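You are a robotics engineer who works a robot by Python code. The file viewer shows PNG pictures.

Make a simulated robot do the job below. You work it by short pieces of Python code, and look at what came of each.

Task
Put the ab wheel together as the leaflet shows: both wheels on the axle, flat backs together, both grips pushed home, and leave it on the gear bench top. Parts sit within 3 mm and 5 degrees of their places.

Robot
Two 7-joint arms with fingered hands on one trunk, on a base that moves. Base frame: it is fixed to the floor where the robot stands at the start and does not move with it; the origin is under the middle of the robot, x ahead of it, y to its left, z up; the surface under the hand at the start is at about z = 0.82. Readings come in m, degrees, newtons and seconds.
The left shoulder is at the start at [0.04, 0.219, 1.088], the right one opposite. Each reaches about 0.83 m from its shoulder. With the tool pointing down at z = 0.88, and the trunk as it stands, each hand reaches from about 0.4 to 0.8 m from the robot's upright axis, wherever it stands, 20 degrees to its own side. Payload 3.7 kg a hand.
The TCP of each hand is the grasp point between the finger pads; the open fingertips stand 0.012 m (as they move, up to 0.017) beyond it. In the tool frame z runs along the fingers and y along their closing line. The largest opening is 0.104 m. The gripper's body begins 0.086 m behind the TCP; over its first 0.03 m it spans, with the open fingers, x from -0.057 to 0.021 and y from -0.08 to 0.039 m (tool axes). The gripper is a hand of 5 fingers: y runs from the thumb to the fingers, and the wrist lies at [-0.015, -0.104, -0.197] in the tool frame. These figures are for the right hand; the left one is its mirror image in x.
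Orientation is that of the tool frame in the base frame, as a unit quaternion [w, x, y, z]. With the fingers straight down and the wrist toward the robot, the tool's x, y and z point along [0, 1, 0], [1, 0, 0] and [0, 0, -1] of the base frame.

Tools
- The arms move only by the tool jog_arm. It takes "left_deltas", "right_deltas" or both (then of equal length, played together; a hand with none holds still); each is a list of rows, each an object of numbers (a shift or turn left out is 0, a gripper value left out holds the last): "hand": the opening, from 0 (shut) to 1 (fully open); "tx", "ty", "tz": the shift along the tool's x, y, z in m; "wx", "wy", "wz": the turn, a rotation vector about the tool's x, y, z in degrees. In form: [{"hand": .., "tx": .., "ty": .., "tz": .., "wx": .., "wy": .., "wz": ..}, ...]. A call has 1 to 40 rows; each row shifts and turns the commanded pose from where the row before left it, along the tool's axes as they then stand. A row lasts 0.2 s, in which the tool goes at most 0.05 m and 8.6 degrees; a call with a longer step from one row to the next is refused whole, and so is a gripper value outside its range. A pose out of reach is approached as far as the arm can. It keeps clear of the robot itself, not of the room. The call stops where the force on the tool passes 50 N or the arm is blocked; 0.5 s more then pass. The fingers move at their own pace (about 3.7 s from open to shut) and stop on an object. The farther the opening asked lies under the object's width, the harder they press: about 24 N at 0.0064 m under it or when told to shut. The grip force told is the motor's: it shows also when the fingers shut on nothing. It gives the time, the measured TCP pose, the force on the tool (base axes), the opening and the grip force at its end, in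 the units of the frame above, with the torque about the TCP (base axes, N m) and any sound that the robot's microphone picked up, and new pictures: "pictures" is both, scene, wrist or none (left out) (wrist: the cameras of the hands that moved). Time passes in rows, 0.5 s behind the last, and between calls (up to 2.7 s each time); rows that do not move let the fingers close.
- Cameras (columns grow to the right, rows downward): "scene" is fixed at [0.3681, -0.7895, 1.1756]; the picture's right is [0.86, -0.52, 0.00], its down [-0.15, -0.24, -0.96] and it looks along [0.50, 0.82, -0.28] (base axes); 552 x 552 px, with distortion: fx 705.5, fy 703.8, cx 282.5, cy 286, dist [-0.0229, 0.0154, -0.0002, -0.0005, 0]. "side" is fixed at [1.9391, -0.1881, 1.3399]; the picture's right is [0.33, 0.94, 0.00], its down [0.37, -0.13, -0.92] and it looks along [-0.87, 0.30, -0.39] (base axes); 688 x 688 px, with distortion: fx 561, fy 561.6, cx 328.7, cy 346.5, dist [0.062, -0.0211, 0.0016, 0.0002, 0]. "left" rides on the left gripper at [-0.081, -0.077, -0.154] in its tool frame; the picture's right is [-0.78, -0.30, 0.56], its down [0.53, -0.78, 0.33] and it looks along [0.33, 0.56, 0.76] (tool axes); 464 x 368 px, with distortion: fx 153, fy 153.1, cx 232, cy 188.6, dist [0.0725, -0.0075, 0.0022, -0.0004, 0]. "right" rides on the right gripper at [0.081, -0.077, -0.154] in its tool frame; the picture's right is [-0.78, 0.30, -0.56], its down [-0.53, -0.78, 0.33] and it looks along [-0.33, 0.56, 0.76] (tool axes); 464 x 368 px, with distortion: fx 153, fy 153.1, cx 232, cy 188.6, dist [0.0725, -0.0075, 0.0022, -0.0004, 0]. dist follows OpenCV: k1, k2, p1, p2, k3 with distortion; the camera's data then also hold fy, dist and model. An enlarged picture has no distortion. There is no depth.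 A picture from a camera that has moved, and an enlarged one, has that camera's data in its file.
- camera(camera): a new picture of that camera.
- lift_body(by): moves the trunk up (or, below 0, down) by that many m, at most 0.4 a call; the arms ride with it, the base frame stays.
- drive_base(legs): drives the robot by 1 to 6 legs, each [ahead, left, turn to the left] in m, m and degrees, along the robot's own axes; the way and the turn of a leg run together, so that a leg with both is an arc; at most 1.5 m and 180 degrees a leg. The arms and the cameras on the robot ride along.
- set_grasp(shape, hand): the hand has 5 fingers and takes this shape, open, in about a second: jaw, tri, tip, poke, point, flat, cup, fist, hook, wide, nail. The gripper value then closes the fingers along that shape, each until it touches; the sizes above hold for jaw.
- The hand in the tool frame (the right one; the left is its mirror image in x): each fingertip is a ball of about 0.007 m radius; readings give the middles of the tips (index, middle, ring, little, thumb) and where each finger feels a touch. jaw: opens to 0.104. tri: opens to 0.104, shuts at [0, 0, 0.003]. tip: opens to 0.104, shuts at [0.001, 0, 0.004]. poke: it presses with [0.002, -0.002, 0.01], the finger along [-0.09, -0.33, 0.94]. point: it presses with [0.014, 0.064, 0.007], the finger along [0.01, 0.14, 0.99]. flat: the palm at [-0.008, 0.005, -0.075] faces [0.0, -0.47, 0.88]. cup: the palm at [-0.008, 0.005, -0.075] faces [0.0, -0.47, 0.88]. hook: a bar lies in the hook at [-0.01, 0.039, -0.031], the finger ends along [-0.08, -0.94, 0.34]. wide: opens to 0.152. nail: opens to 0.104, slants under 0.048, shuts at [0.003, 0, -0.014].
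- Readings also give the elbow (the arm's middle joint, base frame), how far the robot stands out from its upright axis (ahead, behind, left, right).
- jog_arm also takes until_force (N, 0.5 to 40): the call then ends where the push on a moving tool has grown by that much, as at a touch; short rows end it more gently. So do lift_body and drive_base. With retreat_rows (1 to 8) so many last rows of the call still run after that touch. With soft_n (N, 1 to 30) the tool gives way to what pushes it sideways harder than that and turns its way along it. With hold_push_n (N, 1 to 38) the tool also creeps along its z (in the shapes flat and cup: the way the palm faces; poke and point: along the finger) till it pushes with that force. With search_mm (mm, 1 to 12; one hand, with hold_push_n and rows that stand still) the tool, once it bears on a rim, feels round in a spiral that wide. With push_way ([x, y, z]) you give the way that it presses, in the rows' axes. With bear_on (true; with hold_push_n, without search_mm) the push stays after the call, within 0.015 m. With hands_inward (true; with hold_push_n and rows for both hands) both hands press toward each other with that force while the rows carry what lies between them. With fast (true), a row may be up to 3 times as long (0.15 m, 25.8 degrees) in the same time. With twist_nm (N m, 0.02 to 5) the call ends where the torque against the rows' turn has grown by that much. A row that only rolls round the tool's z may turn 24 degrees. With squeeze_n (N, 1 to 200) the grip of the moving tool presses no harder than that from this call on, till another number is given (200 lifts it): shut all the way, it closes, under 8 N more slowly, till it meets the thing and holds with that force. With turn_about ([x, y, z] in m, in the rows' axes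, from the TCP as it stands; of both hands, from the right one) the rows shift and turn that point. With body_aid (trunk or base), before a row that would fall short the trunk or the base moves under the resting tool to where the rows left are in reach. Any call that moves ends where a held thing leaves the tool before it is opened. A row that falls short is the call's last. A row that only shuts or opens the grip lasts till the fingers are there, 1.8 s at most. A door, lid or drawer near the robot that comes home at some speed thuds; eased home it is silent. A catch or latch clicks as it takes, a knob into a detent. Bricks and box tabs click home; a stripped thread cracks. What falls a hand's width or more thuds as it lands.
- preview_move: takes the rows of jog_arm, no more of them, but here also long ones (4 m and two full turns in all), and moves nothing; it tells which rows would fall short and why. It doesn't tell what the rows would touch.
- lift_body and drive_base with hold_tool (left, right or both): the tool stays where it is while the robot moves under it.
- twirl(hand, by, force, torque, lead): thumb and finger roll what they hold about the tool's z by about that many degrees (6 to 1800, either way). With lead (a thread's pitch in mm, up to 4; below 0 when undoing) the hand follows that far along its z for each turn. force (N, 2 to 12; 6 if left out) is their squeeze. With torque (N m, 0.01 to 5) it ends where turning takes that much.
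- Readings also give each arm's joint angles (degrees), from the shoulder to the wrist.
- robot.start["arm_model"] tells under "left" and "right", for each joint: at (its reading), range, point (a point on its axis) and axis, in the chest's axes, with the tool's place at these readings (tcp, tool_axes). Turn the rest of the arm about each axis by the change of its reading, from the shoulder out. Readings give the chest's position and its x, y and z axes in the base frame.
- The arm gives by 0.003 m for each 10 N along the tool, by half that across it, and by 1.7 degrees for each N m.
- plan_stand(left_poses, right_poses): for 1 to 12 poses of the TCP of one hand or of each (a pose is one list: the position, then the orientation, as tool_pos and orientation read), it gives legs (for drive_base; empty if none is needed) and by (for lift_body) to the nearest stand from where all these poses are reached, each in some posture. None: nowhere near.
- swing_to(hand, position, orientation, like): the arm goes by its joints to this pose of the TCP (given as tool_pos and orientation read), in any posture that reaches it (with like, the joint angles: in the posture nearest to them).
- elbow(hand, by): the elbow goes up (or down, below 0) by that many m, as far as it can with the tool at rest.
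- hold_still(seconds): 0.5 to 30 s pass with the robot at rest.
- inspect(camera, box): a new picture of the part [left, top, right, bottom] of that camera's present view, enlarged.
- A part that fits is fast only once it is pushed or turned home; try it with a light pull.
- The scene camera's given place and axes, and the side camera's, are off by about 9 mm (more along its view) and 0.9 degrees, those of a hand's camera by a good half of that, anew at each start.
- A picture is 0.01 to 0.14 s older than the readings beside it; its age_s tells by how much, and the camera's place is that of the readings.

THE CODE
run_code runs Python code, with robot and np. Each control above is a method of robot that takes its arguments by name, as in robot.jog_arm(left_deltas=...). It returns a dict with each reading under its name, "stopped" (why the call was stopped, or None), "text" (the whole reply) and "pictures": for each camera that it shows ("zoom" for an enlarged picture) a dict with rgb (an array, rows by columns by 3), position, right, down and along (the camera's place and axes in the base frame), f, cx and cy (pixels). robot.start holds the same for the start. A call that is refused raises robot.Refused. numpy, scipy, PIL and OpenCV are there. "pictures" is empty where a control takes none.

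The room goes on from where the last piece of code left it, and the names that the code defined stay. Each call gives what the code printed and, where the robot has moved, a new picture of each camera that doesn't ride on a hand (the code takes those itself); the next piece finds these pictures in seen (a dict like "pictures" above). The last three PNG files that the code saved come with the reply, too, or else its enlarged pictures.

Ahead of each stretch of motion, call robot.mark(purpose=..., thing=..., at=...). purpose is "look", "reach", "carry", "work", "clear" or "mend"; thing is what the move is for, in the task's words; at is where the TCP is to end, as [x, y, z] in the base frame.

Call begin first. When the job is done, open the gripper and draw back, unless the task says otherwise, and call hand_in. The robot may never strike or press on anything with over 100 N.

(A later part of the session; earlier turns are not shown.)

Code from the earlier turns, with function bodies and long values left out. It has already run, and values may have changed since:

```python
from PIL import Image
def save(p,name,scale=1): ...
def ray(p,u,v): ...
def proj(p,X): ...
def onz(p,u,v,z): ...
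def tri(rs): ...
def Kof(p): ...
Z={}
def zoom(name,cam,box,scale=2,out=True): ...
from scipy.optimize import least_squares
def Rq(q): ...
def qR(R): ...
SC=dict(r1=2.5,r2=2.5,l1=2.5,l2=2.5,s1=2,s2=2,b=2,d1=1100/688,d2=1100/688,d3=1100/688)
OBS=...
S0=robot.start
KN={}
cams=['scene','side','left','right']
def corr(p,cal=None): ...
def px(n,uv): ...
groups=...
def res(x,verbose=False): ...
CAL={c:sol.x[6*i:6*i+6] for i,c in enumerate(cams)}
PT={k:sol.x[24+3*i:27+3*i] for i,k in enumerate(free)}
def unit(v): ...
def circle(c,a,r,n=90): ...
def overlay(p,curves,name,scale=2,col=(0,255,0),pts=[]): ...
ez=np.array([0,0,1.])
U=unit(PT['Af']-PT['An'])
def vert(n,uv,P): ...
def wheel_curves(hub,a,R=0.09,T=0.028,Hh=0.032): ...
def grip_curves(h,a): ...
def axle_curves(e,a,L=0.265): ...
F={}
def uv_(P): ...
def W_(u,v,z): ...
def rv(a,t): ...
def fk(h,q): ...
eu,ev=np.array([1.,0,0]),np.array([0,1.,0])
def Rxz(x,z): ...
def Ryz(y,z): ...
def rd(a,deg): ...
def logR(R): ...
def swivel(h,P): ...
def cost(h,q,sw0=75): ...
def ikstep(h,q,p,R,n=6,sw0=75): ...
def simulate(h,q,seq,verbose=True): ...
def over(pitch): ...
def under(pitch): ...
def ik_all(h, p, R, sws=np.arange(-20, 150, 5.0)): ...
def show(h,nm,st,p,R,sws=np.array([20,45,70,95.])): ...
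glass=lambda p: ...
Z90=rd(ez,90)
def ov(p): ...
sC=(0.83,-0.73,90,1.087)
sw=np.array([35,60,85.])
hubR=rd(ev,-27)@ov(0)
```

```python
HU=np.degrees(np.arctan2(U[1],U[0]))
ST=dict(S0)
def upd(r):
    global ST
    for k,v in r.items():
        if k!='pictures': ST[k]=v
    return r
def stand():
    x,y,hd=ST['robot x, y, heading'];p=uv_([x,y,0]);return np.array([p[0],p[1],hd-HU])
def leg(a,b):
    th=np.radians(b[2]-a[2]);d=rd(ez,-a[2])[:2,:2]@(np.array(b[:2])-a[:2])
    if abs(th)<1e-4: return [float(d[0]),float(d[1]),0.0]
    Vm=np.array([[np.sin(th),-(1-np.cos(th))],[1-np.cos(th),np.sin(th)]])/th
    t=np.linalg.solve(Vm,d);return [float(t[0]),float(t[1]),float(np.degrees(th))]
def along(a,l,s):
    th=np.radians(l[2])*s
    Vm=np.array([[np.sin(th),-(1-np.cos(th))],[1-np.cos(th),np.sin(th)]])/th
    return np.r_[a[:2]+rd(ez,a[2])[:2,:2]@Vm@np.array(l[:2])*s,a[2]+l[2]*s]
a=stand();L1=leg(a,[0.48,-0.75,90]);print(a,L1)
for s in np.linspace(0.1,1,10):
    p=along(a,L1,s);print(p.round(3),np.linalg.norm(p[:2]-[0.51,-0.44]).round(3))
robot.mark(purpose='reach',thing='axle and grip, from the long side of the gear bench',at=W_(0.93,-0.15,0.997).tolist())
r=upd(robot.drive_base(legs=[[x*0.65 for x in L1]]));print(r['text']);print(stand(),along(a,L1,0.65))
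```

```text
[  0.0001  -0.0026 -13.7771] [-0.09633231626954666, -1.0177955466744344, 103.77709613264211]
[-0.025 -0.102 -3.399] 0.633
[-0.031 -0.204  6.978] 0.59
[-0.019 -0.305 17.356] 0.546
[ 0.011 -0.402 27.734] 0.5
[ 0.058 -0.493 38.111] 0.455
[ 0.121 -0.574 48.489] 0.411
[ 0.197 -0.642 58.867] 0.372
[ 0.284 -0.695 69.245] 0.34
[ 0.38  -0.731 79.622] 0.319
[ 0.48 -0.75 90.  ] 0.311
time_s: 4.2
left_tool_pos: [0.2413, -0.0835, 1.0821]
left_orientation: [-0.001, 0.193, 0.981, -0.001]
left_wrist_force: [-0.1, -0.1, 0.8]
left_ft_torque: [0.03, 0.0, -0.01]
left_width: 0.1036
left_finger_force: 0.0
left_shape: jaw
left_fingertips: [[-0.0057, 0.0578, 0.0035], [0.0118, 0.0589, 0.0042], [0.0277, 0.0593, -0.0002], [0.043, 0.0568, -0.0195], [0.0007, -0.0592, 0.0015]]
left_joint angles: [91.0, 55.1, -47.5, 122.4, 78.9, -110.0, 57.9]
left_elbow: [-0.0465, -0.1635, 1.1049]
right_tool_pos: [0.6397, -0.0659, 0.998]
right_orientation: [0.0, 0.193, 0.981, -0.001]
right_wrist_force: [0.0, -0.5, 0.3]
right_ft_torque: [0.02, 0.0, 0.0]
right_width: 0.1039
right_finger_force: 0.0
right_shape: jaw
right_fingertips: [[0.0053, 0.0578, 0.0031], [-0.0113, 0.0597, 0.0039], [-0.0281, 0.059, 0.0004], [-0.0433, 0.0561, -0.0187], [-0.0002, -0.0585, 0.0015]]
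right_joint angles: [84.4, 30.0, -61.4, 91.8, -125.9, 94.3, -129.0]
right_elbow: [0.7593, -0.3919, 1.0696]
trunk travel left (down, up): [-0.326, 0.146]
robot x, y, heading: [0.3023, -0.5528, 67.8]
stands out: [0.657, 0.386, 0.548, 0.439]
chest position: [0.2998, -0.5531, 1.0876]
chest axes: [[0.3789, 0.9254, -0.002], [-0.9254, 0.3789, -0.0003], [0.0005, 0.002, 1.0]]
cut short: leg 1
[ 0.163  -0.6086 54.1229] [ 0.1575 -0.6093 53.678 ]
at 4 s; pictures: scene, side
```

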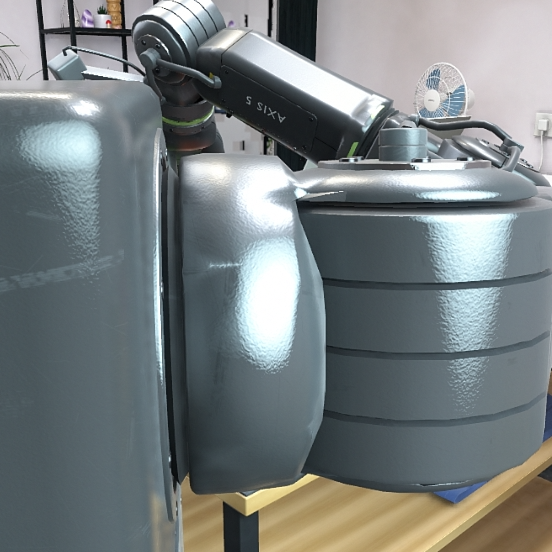

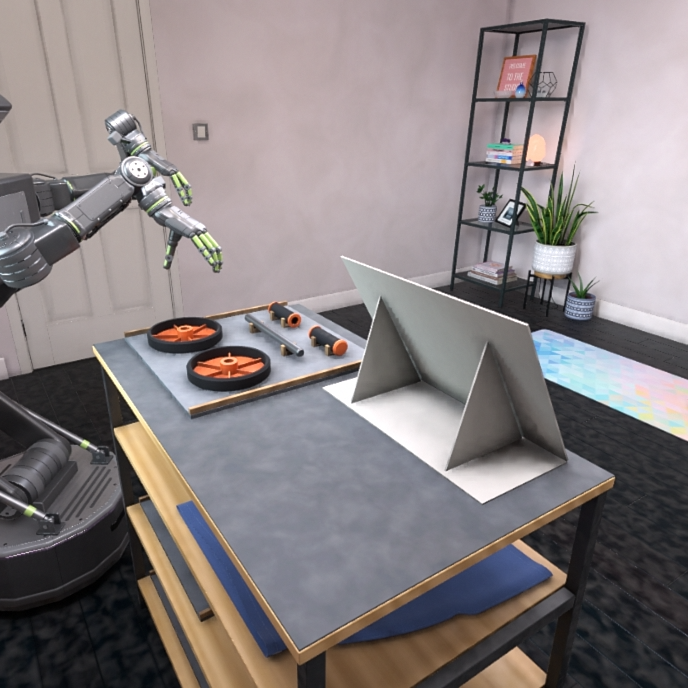

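```python
def box_around(cam,pts,pad=8,p=None):
    if p is None:
        p=robot.camera(camera=cam)['pictures'][cam];p['cam']=cam
    uv=proj(corr(p),pts);H_,W__=p['rgb'].shape[:2]
    lo=np.maximum(uv.min(0)-pad,0);hi=np.minimum(uv.max(0)+pad,[W__,H_])
    return [int(lo[0]),int(lo[1]),int(hi[0]),int(hi[1])]
def pose(h): return np.array(ST[h+'_tool_pos']),Rq(ST[h+'_orientation'])
def look(name,cam,pts,pad=8,scale=2.5,out=True):
    p=zoom(name,cam,box_around(cam,pts,pad),scale,out);SC[name]=int(p['rgb'].shape[1]*scale)/p['rgb'].shape[1];p['ST']=dict(ST);return p
P6=[PT[k] for k in ('An','Af','G1c','G1h','G2h','G2c')]
look('m_r','right',P6,20,out=False);look('m_l','left',P6+[PT['W1'],PT['W2']],15,out=False)
print(r['stopped'])
a=stand();L1=leg(a,[0.48,-0.75,90]);L2=leg(np.array([0.48,-0.75,90]),[0.80,-0.735,90]);print(L1,L2)
robot.mark(purpose='reach',thing='axle and grip, from the long side of the gear bench',at=W_(0.928,-0.156,0.997).tolist())
r=upd(robot.drive_base(legs=[L1,L2]));print(r['text']);print(stand())
for c in ['left','right']:
    p=robot.camera(camera=c)['pictures'][c];save(p,c+'.png',2)
```

```text
m_r 522.4 267.8 299.8 (374, 464, 3)
m_l 440.6 -136.0 507.6 (374, 464, 3)
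None
[-0.03750335412775318, -0.35082541075996504, 35.87709613264211] [0.015000000000000048, -0.32000000000000006, 0.0]
time_s: 8.7
left_tool_pos: [0.6251, -0.1819, 1.0814]
left_orientation: [-0.001, -0.12, 0.993, 0.0]
left_wrist_force: [0.3, -0.4, 0.5]
left_ft_torque: [-0.02, 0.01, -0.04]
left_width: 0.1036
left_finger_force: 0.0
left_shape: jaw
left_fingertips: [[-0.0057, 0.0578, 0.0035], [0.0118, 0.0589, 0.0042], [0.0277, 0.0593, -0.0002], [0.043, 0.0568, -0.0195], [0.0007, -0.0592, 0.0015]]
left_joint angles: [91.0, 55.1, -47.5, 122.4, 78.9, -110.0, 57.9]
left_elbow: [0.4363, -0.4109, 1.1047]
right_tool_pos: [0.9368, 0.0677, 0.9975]
right_orientation: [0.0, -0.12, 0.993, -0.001]
right_wrist_force: [0.0, 0.2, 0.3]
right_ft_torque: [0.06, 0.06, 0.0]
right_width: 0.1039
right_finger_force: 0.1
right_shape: jaw
right_fingertips: [[0.0053, 0.0578, 0.0031], [-0.0113, 0.0597, 0.0039], [-0.0281, 0.059, 0.0004], [-0.0433, 0.0561, -0.0187], [-0.0002, -0.0585, 0.0015]]
right_joint angles: [84.4, 30.0, -61.4, 91.8, -125.9, 94.3, -129.0]
right_elbow: [1.2231, -0.1277, 1.0676]
trunk travel left (down, up): [-0.326, 0.146]
robot x, y, heading: [0.9466, -0.5276, 103.9]
stands out: [0.657, 0.386, 0.547, 0.44]
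chest position: [0.9468, -0.5255, 1.0867]
chest axes: [[-0.2375, 0.9714, -0.002], [-0.9714, -0.2375, 0.0001], [-0.0004, 0.002, 1.0]]
[ 0.795  -0.7365 90.2229]
at 9 s; pictures: scene, side, left.png, right.png
```

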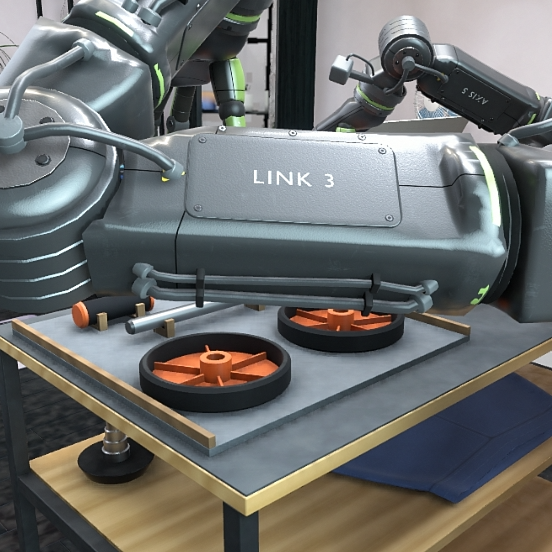

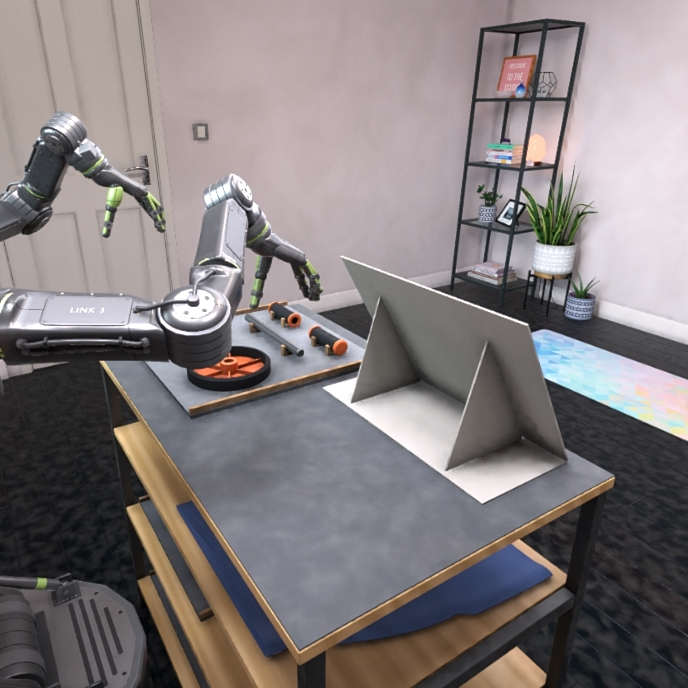

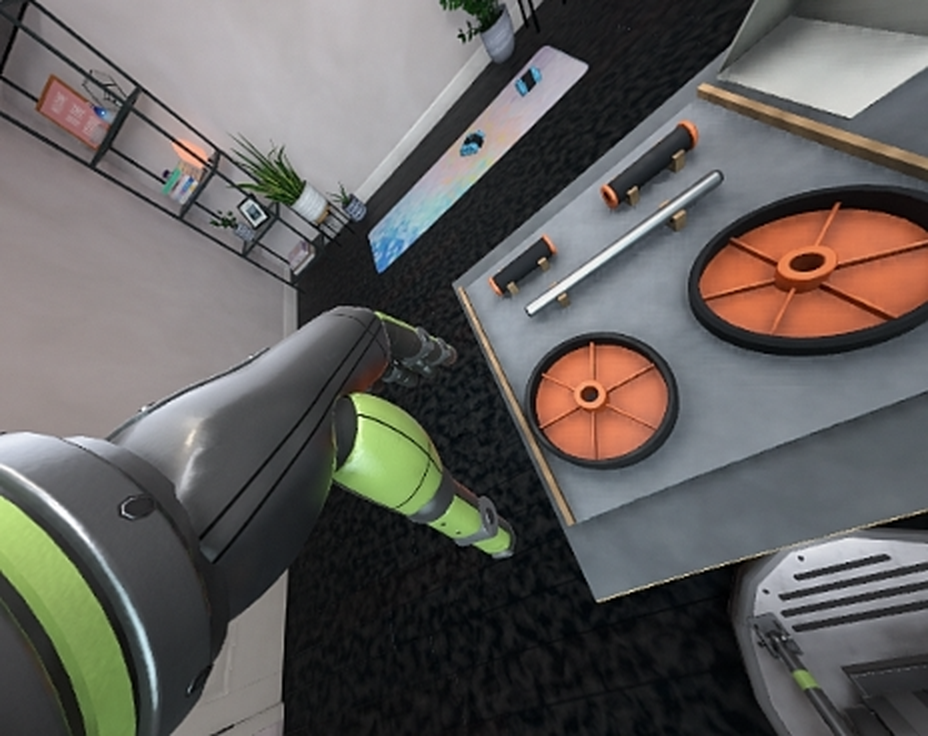

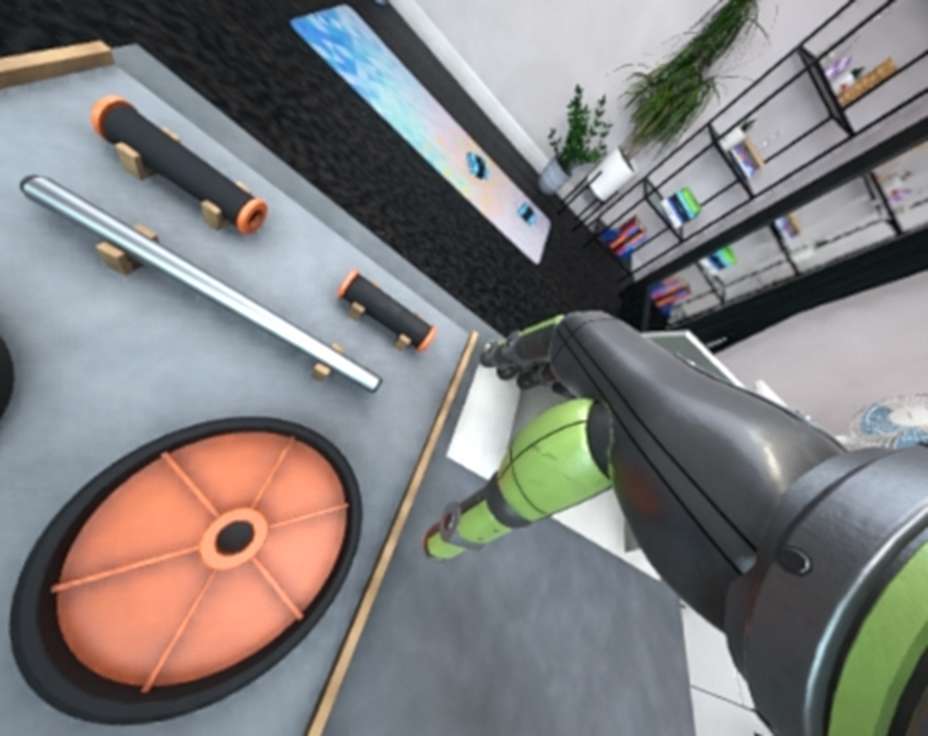

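```python
def wheel_curves(hub,a,R=0.085,T=0.028,Hh=0.030):
    a=unit(a);b=hub-a*Hh
    return [circle(hub,a,0.0105,50),circle(hub-a*.001,a,0.018,60),circle(b+a*0.003,a,R,150),circle(b+a*(T-0.003),a,R,150),circle(b+a*T,a,0.076,150)]
def grip_curves(h,a):
    a=unit(a)
    return [circle(h,a,0.0112,40),circle(h+a*.0015,a,0.019,50),circle(h+a*0.107,a,0.019,50),circle(h+a*0.11,a,0.015,40)]
def axle_curves(e,a,L=0.2655):
    a=unit(a)
    return [circle(e,a,0.0075,30),circle(e+a*L,a,0.0075,30)]+[circle(e+a*s,a,0.01,30) for s in np.linspace(0.003,L-0.003,6)]
look('c_r','right',P6,15,out=False);look('c_l','left',P6,15,out=False);look('c_r2','right',[PT['W2']],60,out=False);look('c_l2','left',[PT['W2'],PT['W1']],30,out=False)
cv_=wheel_curves(PT['W1'],ez)+wheel_curves(PT['W2'],ez)+grip_curves(PT['G1h'],-U)+grip_curves(PT['G2h'],U)+axle_curves(PT['An'],U)
def two(a,b,name):
    A=Image.open(a);Bm=Image.open(b);im=Image.new('RGB',(A.width+Bm.width,max(A.height,Bm.height)));im.paste(A,(0,0));im.paste(Bm,(A.width,0));im.save(name)
overlay(Z['c_r2'],cv_,'t1.png',2,pts=PT.values());overlay(Z['c_l2'],cv_,'t2.png',2,pts=PT.values())
overlay(Z['c_r'],cv_,'a.png',3,pts=PT.values());overlay(Z['c_l'],cv_,'b.png',3,pts=PT.values());two('t1.png','t2.png','c.png')
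```

```text
c_r 347.1 468.0 325.5 (374, 464, 3)
c_l 495.0 16.3 431.7 (374, 464, 3)
c_r2 503.6 579.4 -52.4 (374, 464, 3)
c_l2 462.5 -93.1 264.8 (374, 464, 3)
at 9 s; pictures: a.png, b.png, c.png
```

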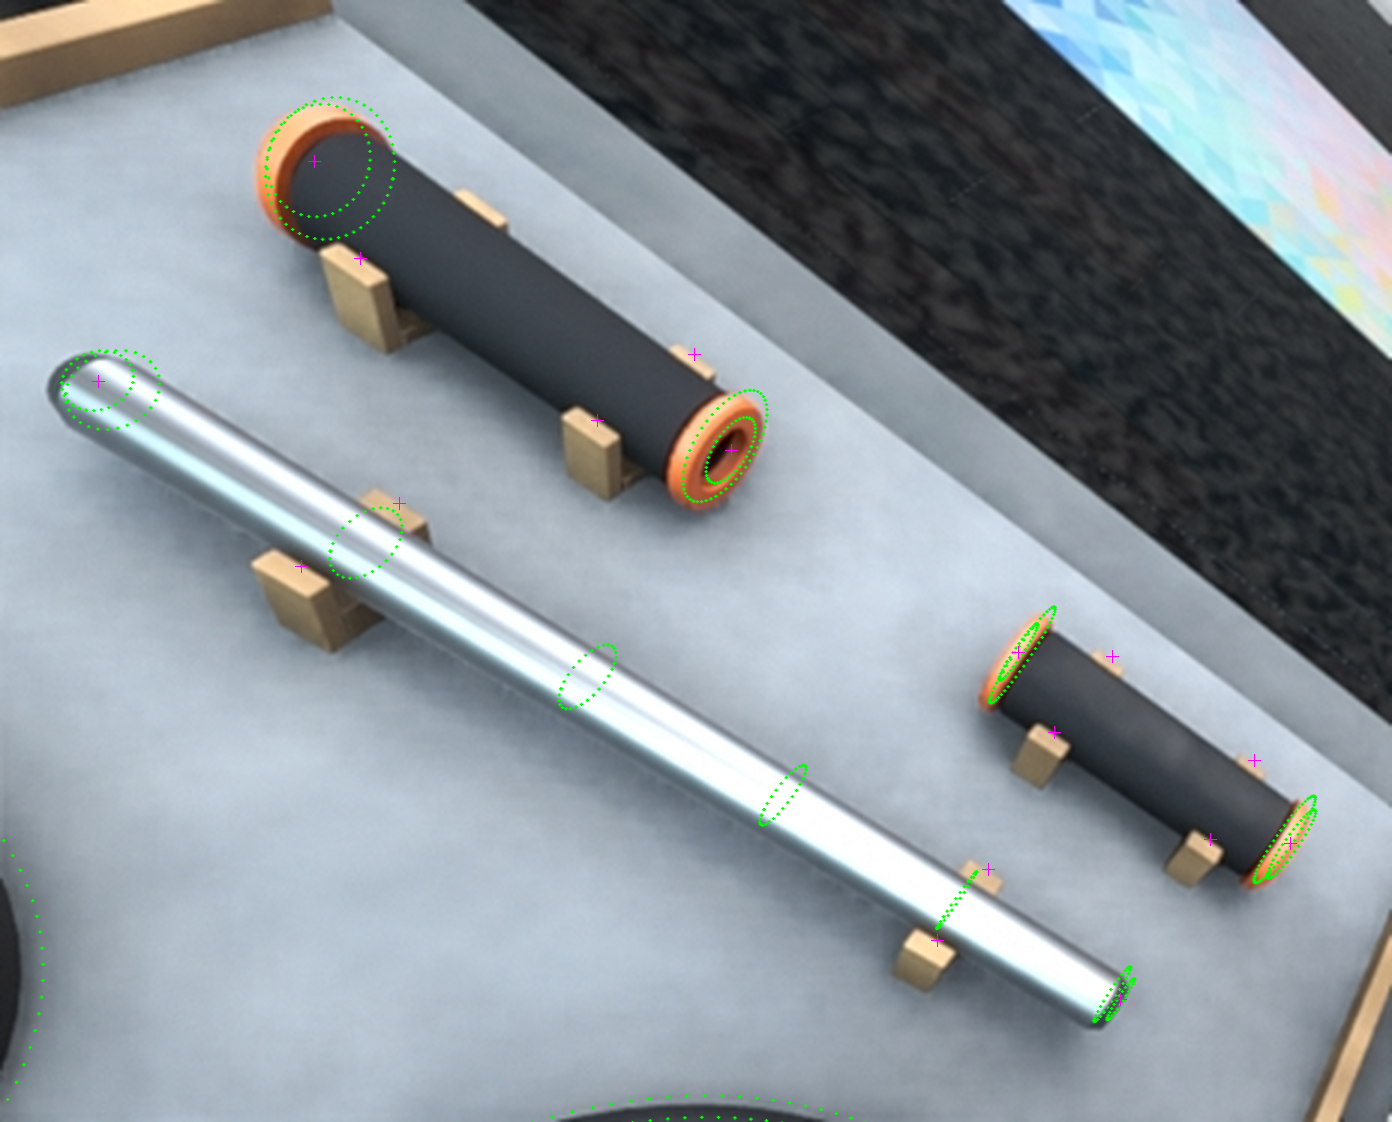

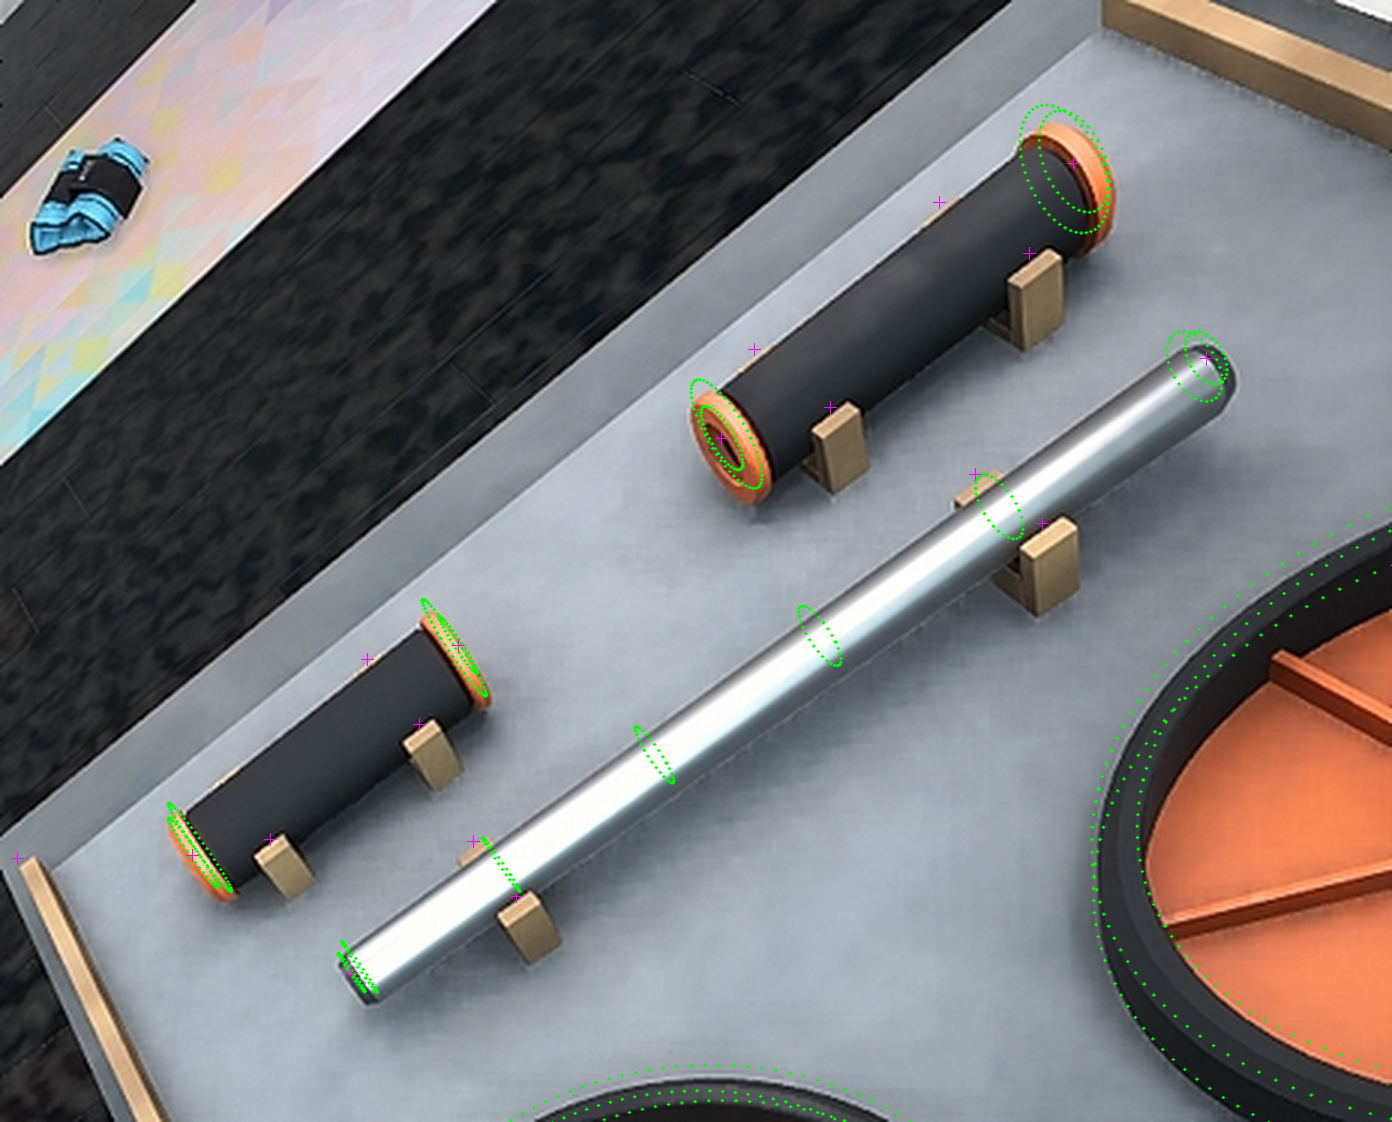

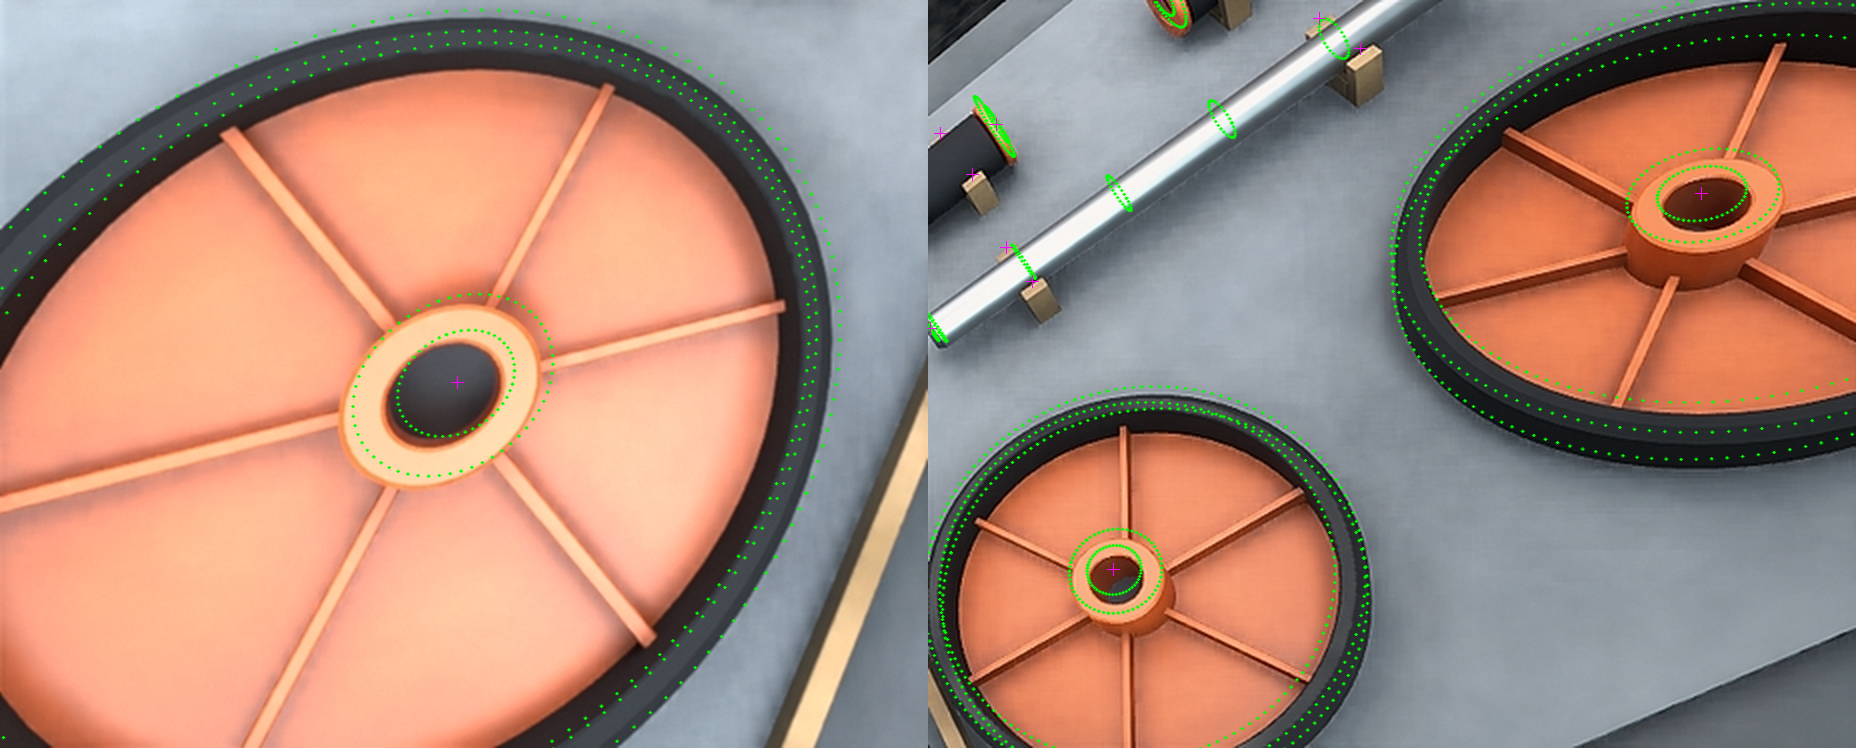

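```python
for n in ('r1','l1'): Z[n]['ST']=dict(S0)
for n in ('r1','m_r','c_r','l1','m_l','c_l'):
    p=Z[n];h=p['cam'];R=Rq(p['ST'][h+'_orientation'])
    print(n,R.T@(p['position']-np.array(p['ST'][h+'_tool_pos'])),R.T@p['along'],R.T@p['right'],p['position'][2],p['ST'][h+'_tool_pos'][2])
overlay(Z['m_r'],[],'a.png',3,pts=PT.values());overlay(Z['m_l'],[],'b.png',3,pts=PT.values())
def tips(h,S=None):
    S=S or ST
    return np.array(S[h+'_tool_pos'])+np.array(S[h+'_fingertips'])@Rq(S[h+'_orientation']).T
look('c_d','side',np.vstack([tips('left'),tips('right')]),15,out=False)
overlay(Z['c_d'],[],'c.png',2,pts=np.vstack([tips('left'),tips('right')]))
```

```text
r1 [ 0.0804 -0.0758 -0.1568] [-0.3342  0.5574  0.76  ] [-0.7754  0.2957 -0.5579] 1.1534 0.9966
m_r [ 0.0818 -0.0775 -0.1546] [-0.3338  0.5559  0.7613] [-0.7765  0.2958 -0.5564] 1.1527 0.998
c_r [ 0.0817 -0.0766 -0.1544] [-0.3361  0.5548  0.7611] [-0.7762  0.2946 -0.5575] 1.1521 0.9975
l1 [-0.0822 -0.0767 -0.1534] [0.3346 0.5553 0.7613] [-0.7764 -0.2955  0.5567] 1.2366 1.0832
m_l [-0.0813 -0.0783 -0.1546] [0.3321 0.5561 0.7619] [-0.7783 -0.2948  0.5545] 1.2368 1.0821
c_l [-0.0804 -0.0771 -0.1559] [0.3339 0.5533 0.7632] [-0.7766 -0.2974  0.5554] 1.2371 1.0814
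c_d 1604.3 675.7 590.3 (688, 688, 3)
at 9 s; pictures: a.png, b.png, c.png
```

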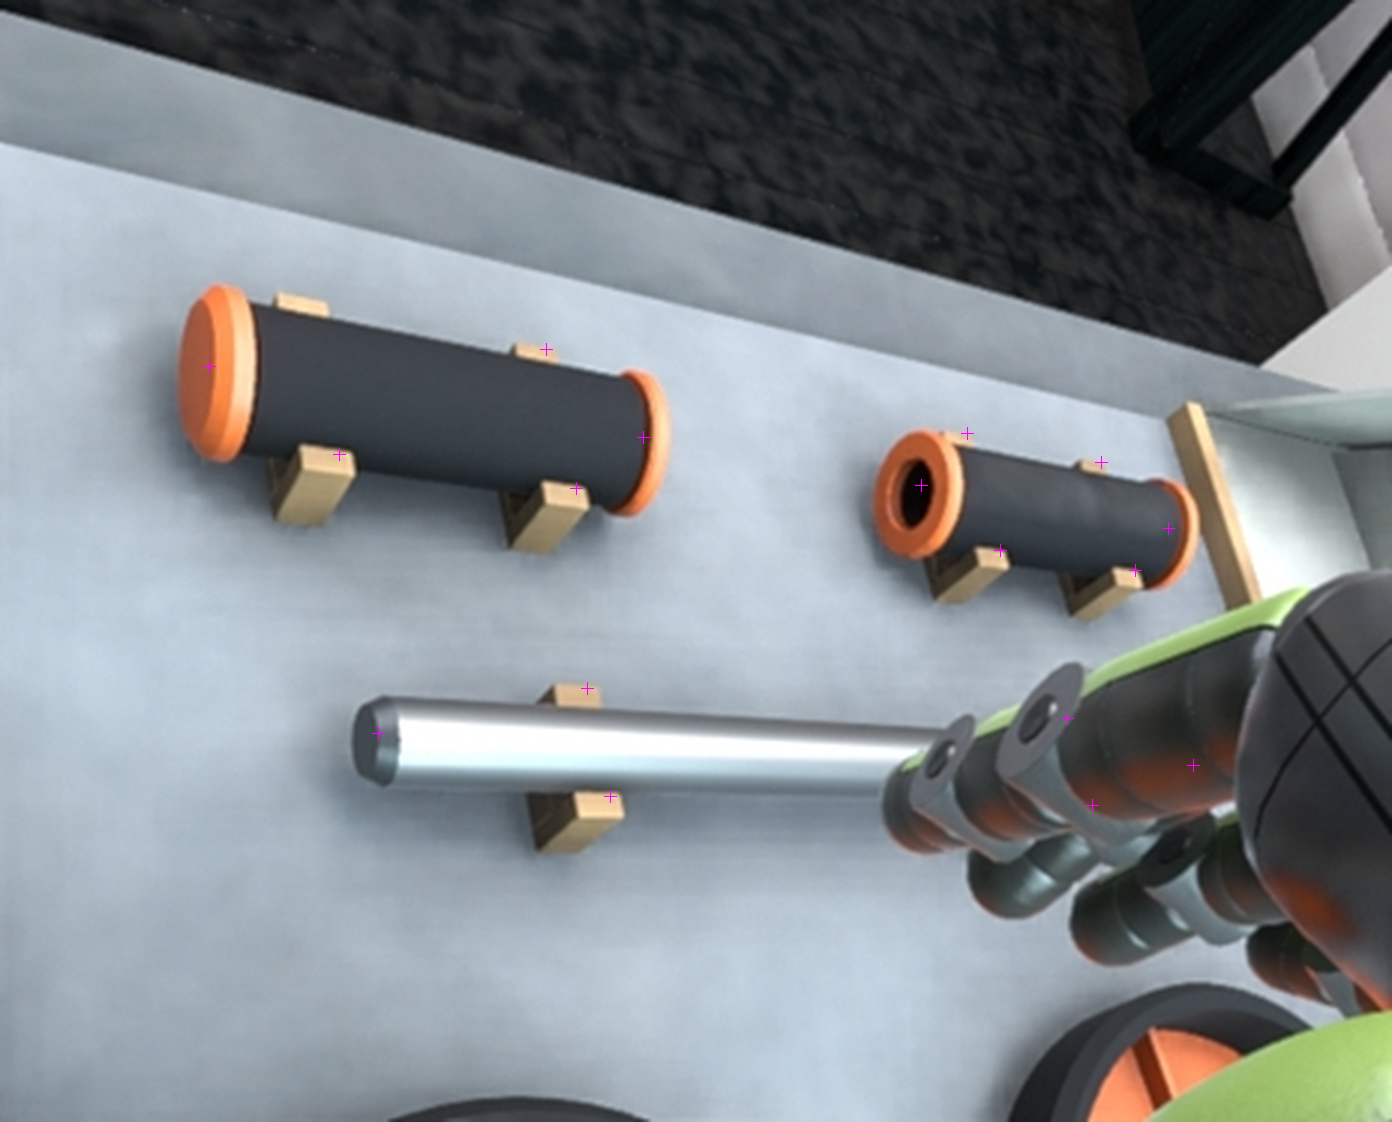

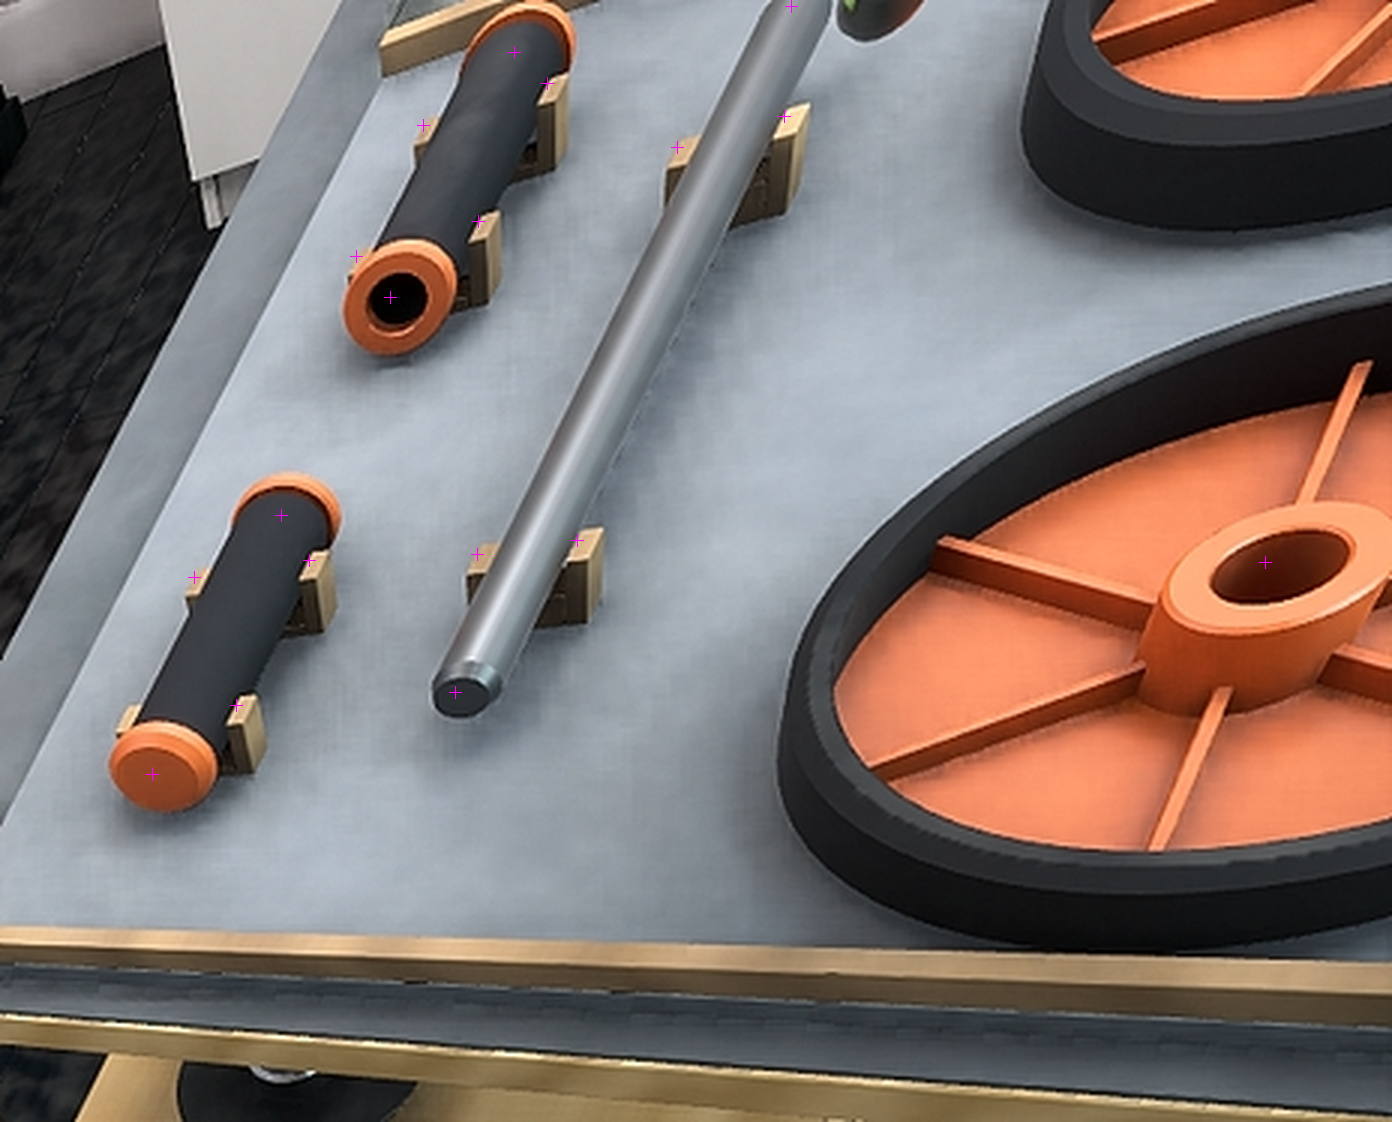

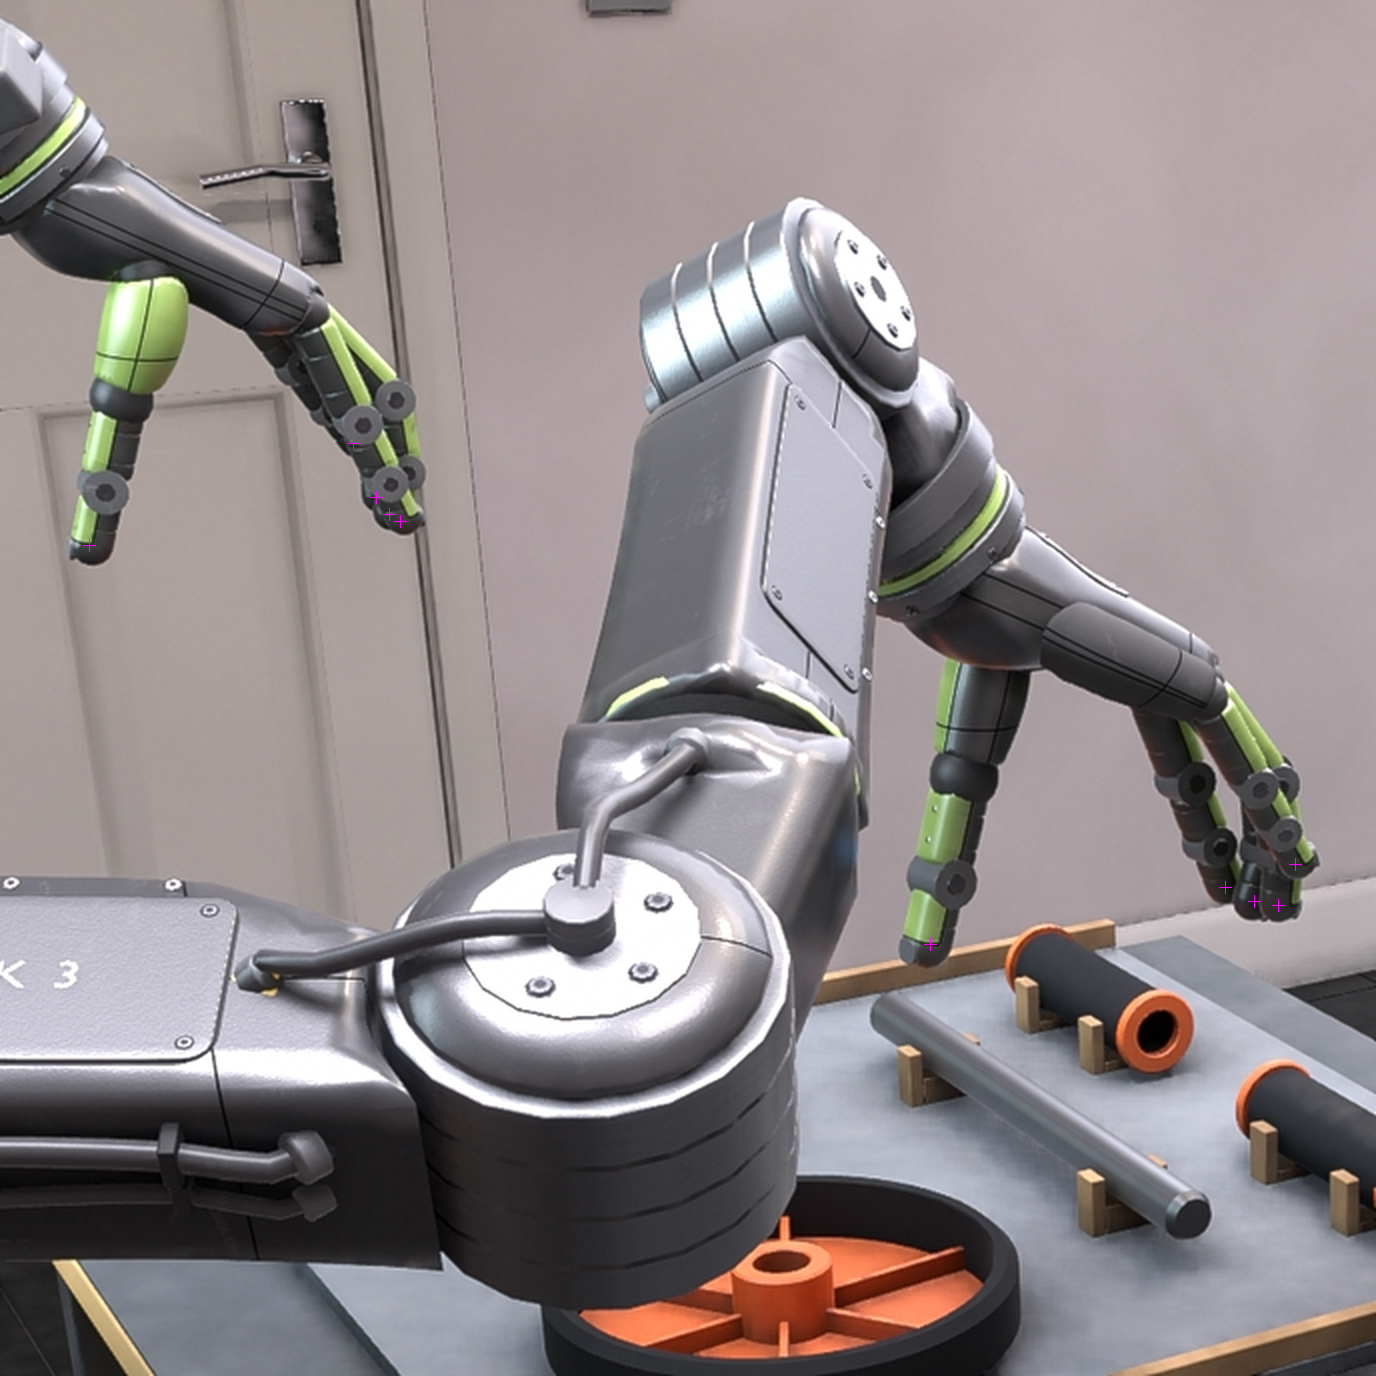

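```python
SC.update(c_r=3,c_l=3,c_r2=2,c_l2=2,m_r=3,m_l=3,c_d=2)
OBS['c_r']=dict(G1nR=(354,264),G1fR=(591,426),G2nR=(1049,740),G2fR=(1204,847),AnR=(291,572),AfR=(930,947))
OBS['c_l']=dict(G2nR=(836,421),G2fR=(1035,269),AfR=(1049,539),AnR=(519,909),G1nR=(272,850),G1fR=(421,736))
OBS['c_r2']=dict(W2=(444,395));OBS['c_l2']=dict(W1=(187,579),W2=(778,203))
OBS['m_r']=dict(G1nR=(327,461),G1fR=(565,496),G2nR=(991,558),G2fR=(1127,578),AnR=(598,805),An=(365,742),G2h=(911,493),G1c=(197,373))
OBS['m_l']=dict(G1c=(162,777),G1nR=(245,708),G1fR=(317,562),An=(463,695),AnR=(587,543),AfR=(793,120),G2h=(397,300),G2nR=(486,224),G2fR=(555,86),W1=(1282,567))
OBS['c_d']=dict(cLt4=(92,545),cRt4=(928,944),cRt2=(1280,900),cRt3=(1298,861))
for h,c in (('right','cR'),('left','cL')):
    for i,t in enumerate(tips(h)): KN[c+'t%d'%i]=t
def BA():
    global CAL,PT
    names={}
    for n,o in OBS.items():
        for k,uv in o.items():
            if k not in KN: names.setdefault(k,[]).append((n,uv))
    free=[k for k,v in names.items() if len(set(Z[n]['cam'] for n,_ in v))>1]
    keys=sorted(set(tuple(Z[n]['position']) for n in OBS if Z[n]['cam'] in('left','right')));nf=24+3*len(free)
    def res(x,verbose=False):
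        cal={c:x[6*i:6*i+6] for i,c in enumerate(cams)};X={k:x[24+3*i:27+3*i] for i,k in enumerate(free)};D=x[nf:].reshape(-1,6);r=[]
        for n,o in OBS.items():
            c=Z[n]['cam'];k_=tuple(Z[n]['position'])
            p=corr(Z[n],{c:cal[c]+(D[keys.index(k_)] if k_ in keys else 0)})
            ks=[k for k in o if k in KN or k in X];P=np.array([KN[k] if k in KN else X[k] for k in ks])
            e=(proj(p,P)-px(n,[o[k] for k in ks]))/p['f']*((P-p['position'])@p['along'])[:,None]
            if verbose:
                for k,ee in zip(ks,e):
                    if np.linalg.norm(ee)>0.001: print(n,k,(ee*1000).round(1))
            r+=list((e/np.array([0.0015 if k in KN else 0.0004 for k in ks])[:,None]).ravel())
        for c in cams:
            s=1 if c in('scene','side') else 0.55
            r+=list(cal[c][:3]/(np.array([.005,.005,.008])*s))+list(cal[c][3:]/(np.radians(0.55)*s))
        r+=list((D/np.r_[[0.0007]*3,[np.radians(0.08)]*3]).ravel())
        for g in groups:
            z=np.array([X[k][2] for k in g]); r+=list((z-z.mean())/0.0003)
        return np.array(r)
    sol=least_squares(res,np.concatenate([CAL[c] for c in cams]+[PT[k] for k in free]+[np.zeros(6*len(keys))]),loss='soft_l1',f_scale=2,x_scale=0.001)
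    res(sol.x,True)
    CAL={c:sol.x[6*i:6*i+6] for i,c in enumerate(cams)}
    for c in cams: print(c,CAL[c][:3]*1000,np.degrees(CAL[c][3:]))
    print(sol.x[nf:].reshape(-1,6)*1000)
    PT={k:sol.x[24+3*i:27+3*i] for i,k in enumerate(free)}
    for k,z in (('Af',PT['An'][2]),('G1h',PT['G2h'][2]),('G2c',PT['G2h'][2]),('NLn',PT['NRn'][2])):
        n,uv=names[k][0];PT[k]=onz(corr(Z[n]),*px(n,uv),z)
    for k in sorted(PT): print(k,uv_(PT[k]))
BA()
```

```text
s1 Rt4 [-1.  -0.4]
s1 Rt3 [-2.4  0.6]
r2 FRf [-1.3 -0.2]
r2 FRn [ 1. -0.]
r2 Rt0 [-0.8  1.4]
d3 Rt0 [0.3 1.2]
d3 Rt1 [ 0.7 -1. ]
d3 Rt3 [1.1 1.4]
d3 Lt0 [1.3 0.5]
d3 Lt1 [ 0.1 -2.1]
d3 Lt2 [-1.  -1.7]
d3 Lt3 [-0.5  2. ]
d3 Lt4 [ 1.5 -1.7]
c_d cRt4 [ 1.1 -0.4]
scene [-6.256   4.7716 15.2039] [-0.505  -1.3004 -0.6067]
side [-3.8325  0.0021 -2.162 ] [-0.4536  0.2041 -0.252 ]
left [0.1382 3.9706 0.8525] [ 0.2255  0.2565 -0.0897]
right [-4.9328  2.3228  0.9274] [ 0.3896 -0.4143  0.1698]
[[-0.5779  0.0593  0.2316 -0.5017 -0.2974  0.6328]
 [ 0.3568  0.6674 -0.1432 -0.4626  0.2178  0.2132]
 [-0.7567  0.2182  0.102  -0.6455 -0.6949  1.169 ]
 [ 0.6946  0.0022  0.3255  0.0201  1.1427 -0.1166]
 [ 0.1993 -0.4789 -0.0647  1.34    0.37   -0.9959]
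 [-0.1964 -0.0793 -0.4122  1.0816 -0.8356 -0.7924]]
Af [ 0.8813 -0.0903  0.8508]
AfL [ 0.8284 -0.0771  0.8523]
AfR [ 0.8284 -0.1049  0.8524]
An [ 0.6156 -0.0902  0.8508]
AnL [ 0.6681 -0.0772  0.8524]
AnR [ 0.6683 -0.1049  0.8525]
FRf [ 0.968  -0.3709  0.8403]
FRn [ 0.9609 -0.3705  0.8403]
G1c [ 0.5905 -0.0026  0.8504]
G1fL [0.6758 0.0193 0.8522]
G1fR [ 0.6763 -0.0215  0.8522]
G1h [ 0.7009 -0.0014  0.8505]
G1nR [ 0.6163 -0.0215  0.8522]
G2c [ 0.9063 -0.0016  0.8505]
G2fL [0.8799 0.0191 0.8521]
G2fR [ 0.8805 -0.0215  0.8521]
G2h [ 0.7965 -0.0014  0.8505]
G2nL [0.8202 0.0196 0.8521]
G2nR [ 0.8204 -0.0215  0.8521]
NLn [0.5298 0.0694 0.8403]
NRf [ 0.5349 -0.371   0.8405]
NRn [ 0.5281 -0.3705  0.8403]
W1 [ 0.6269 -0.2558  0.8583]
W2 [ 0.8501 -0.2434  0.8584]
at 9 s; pictures: none, as the robot has not moved
```

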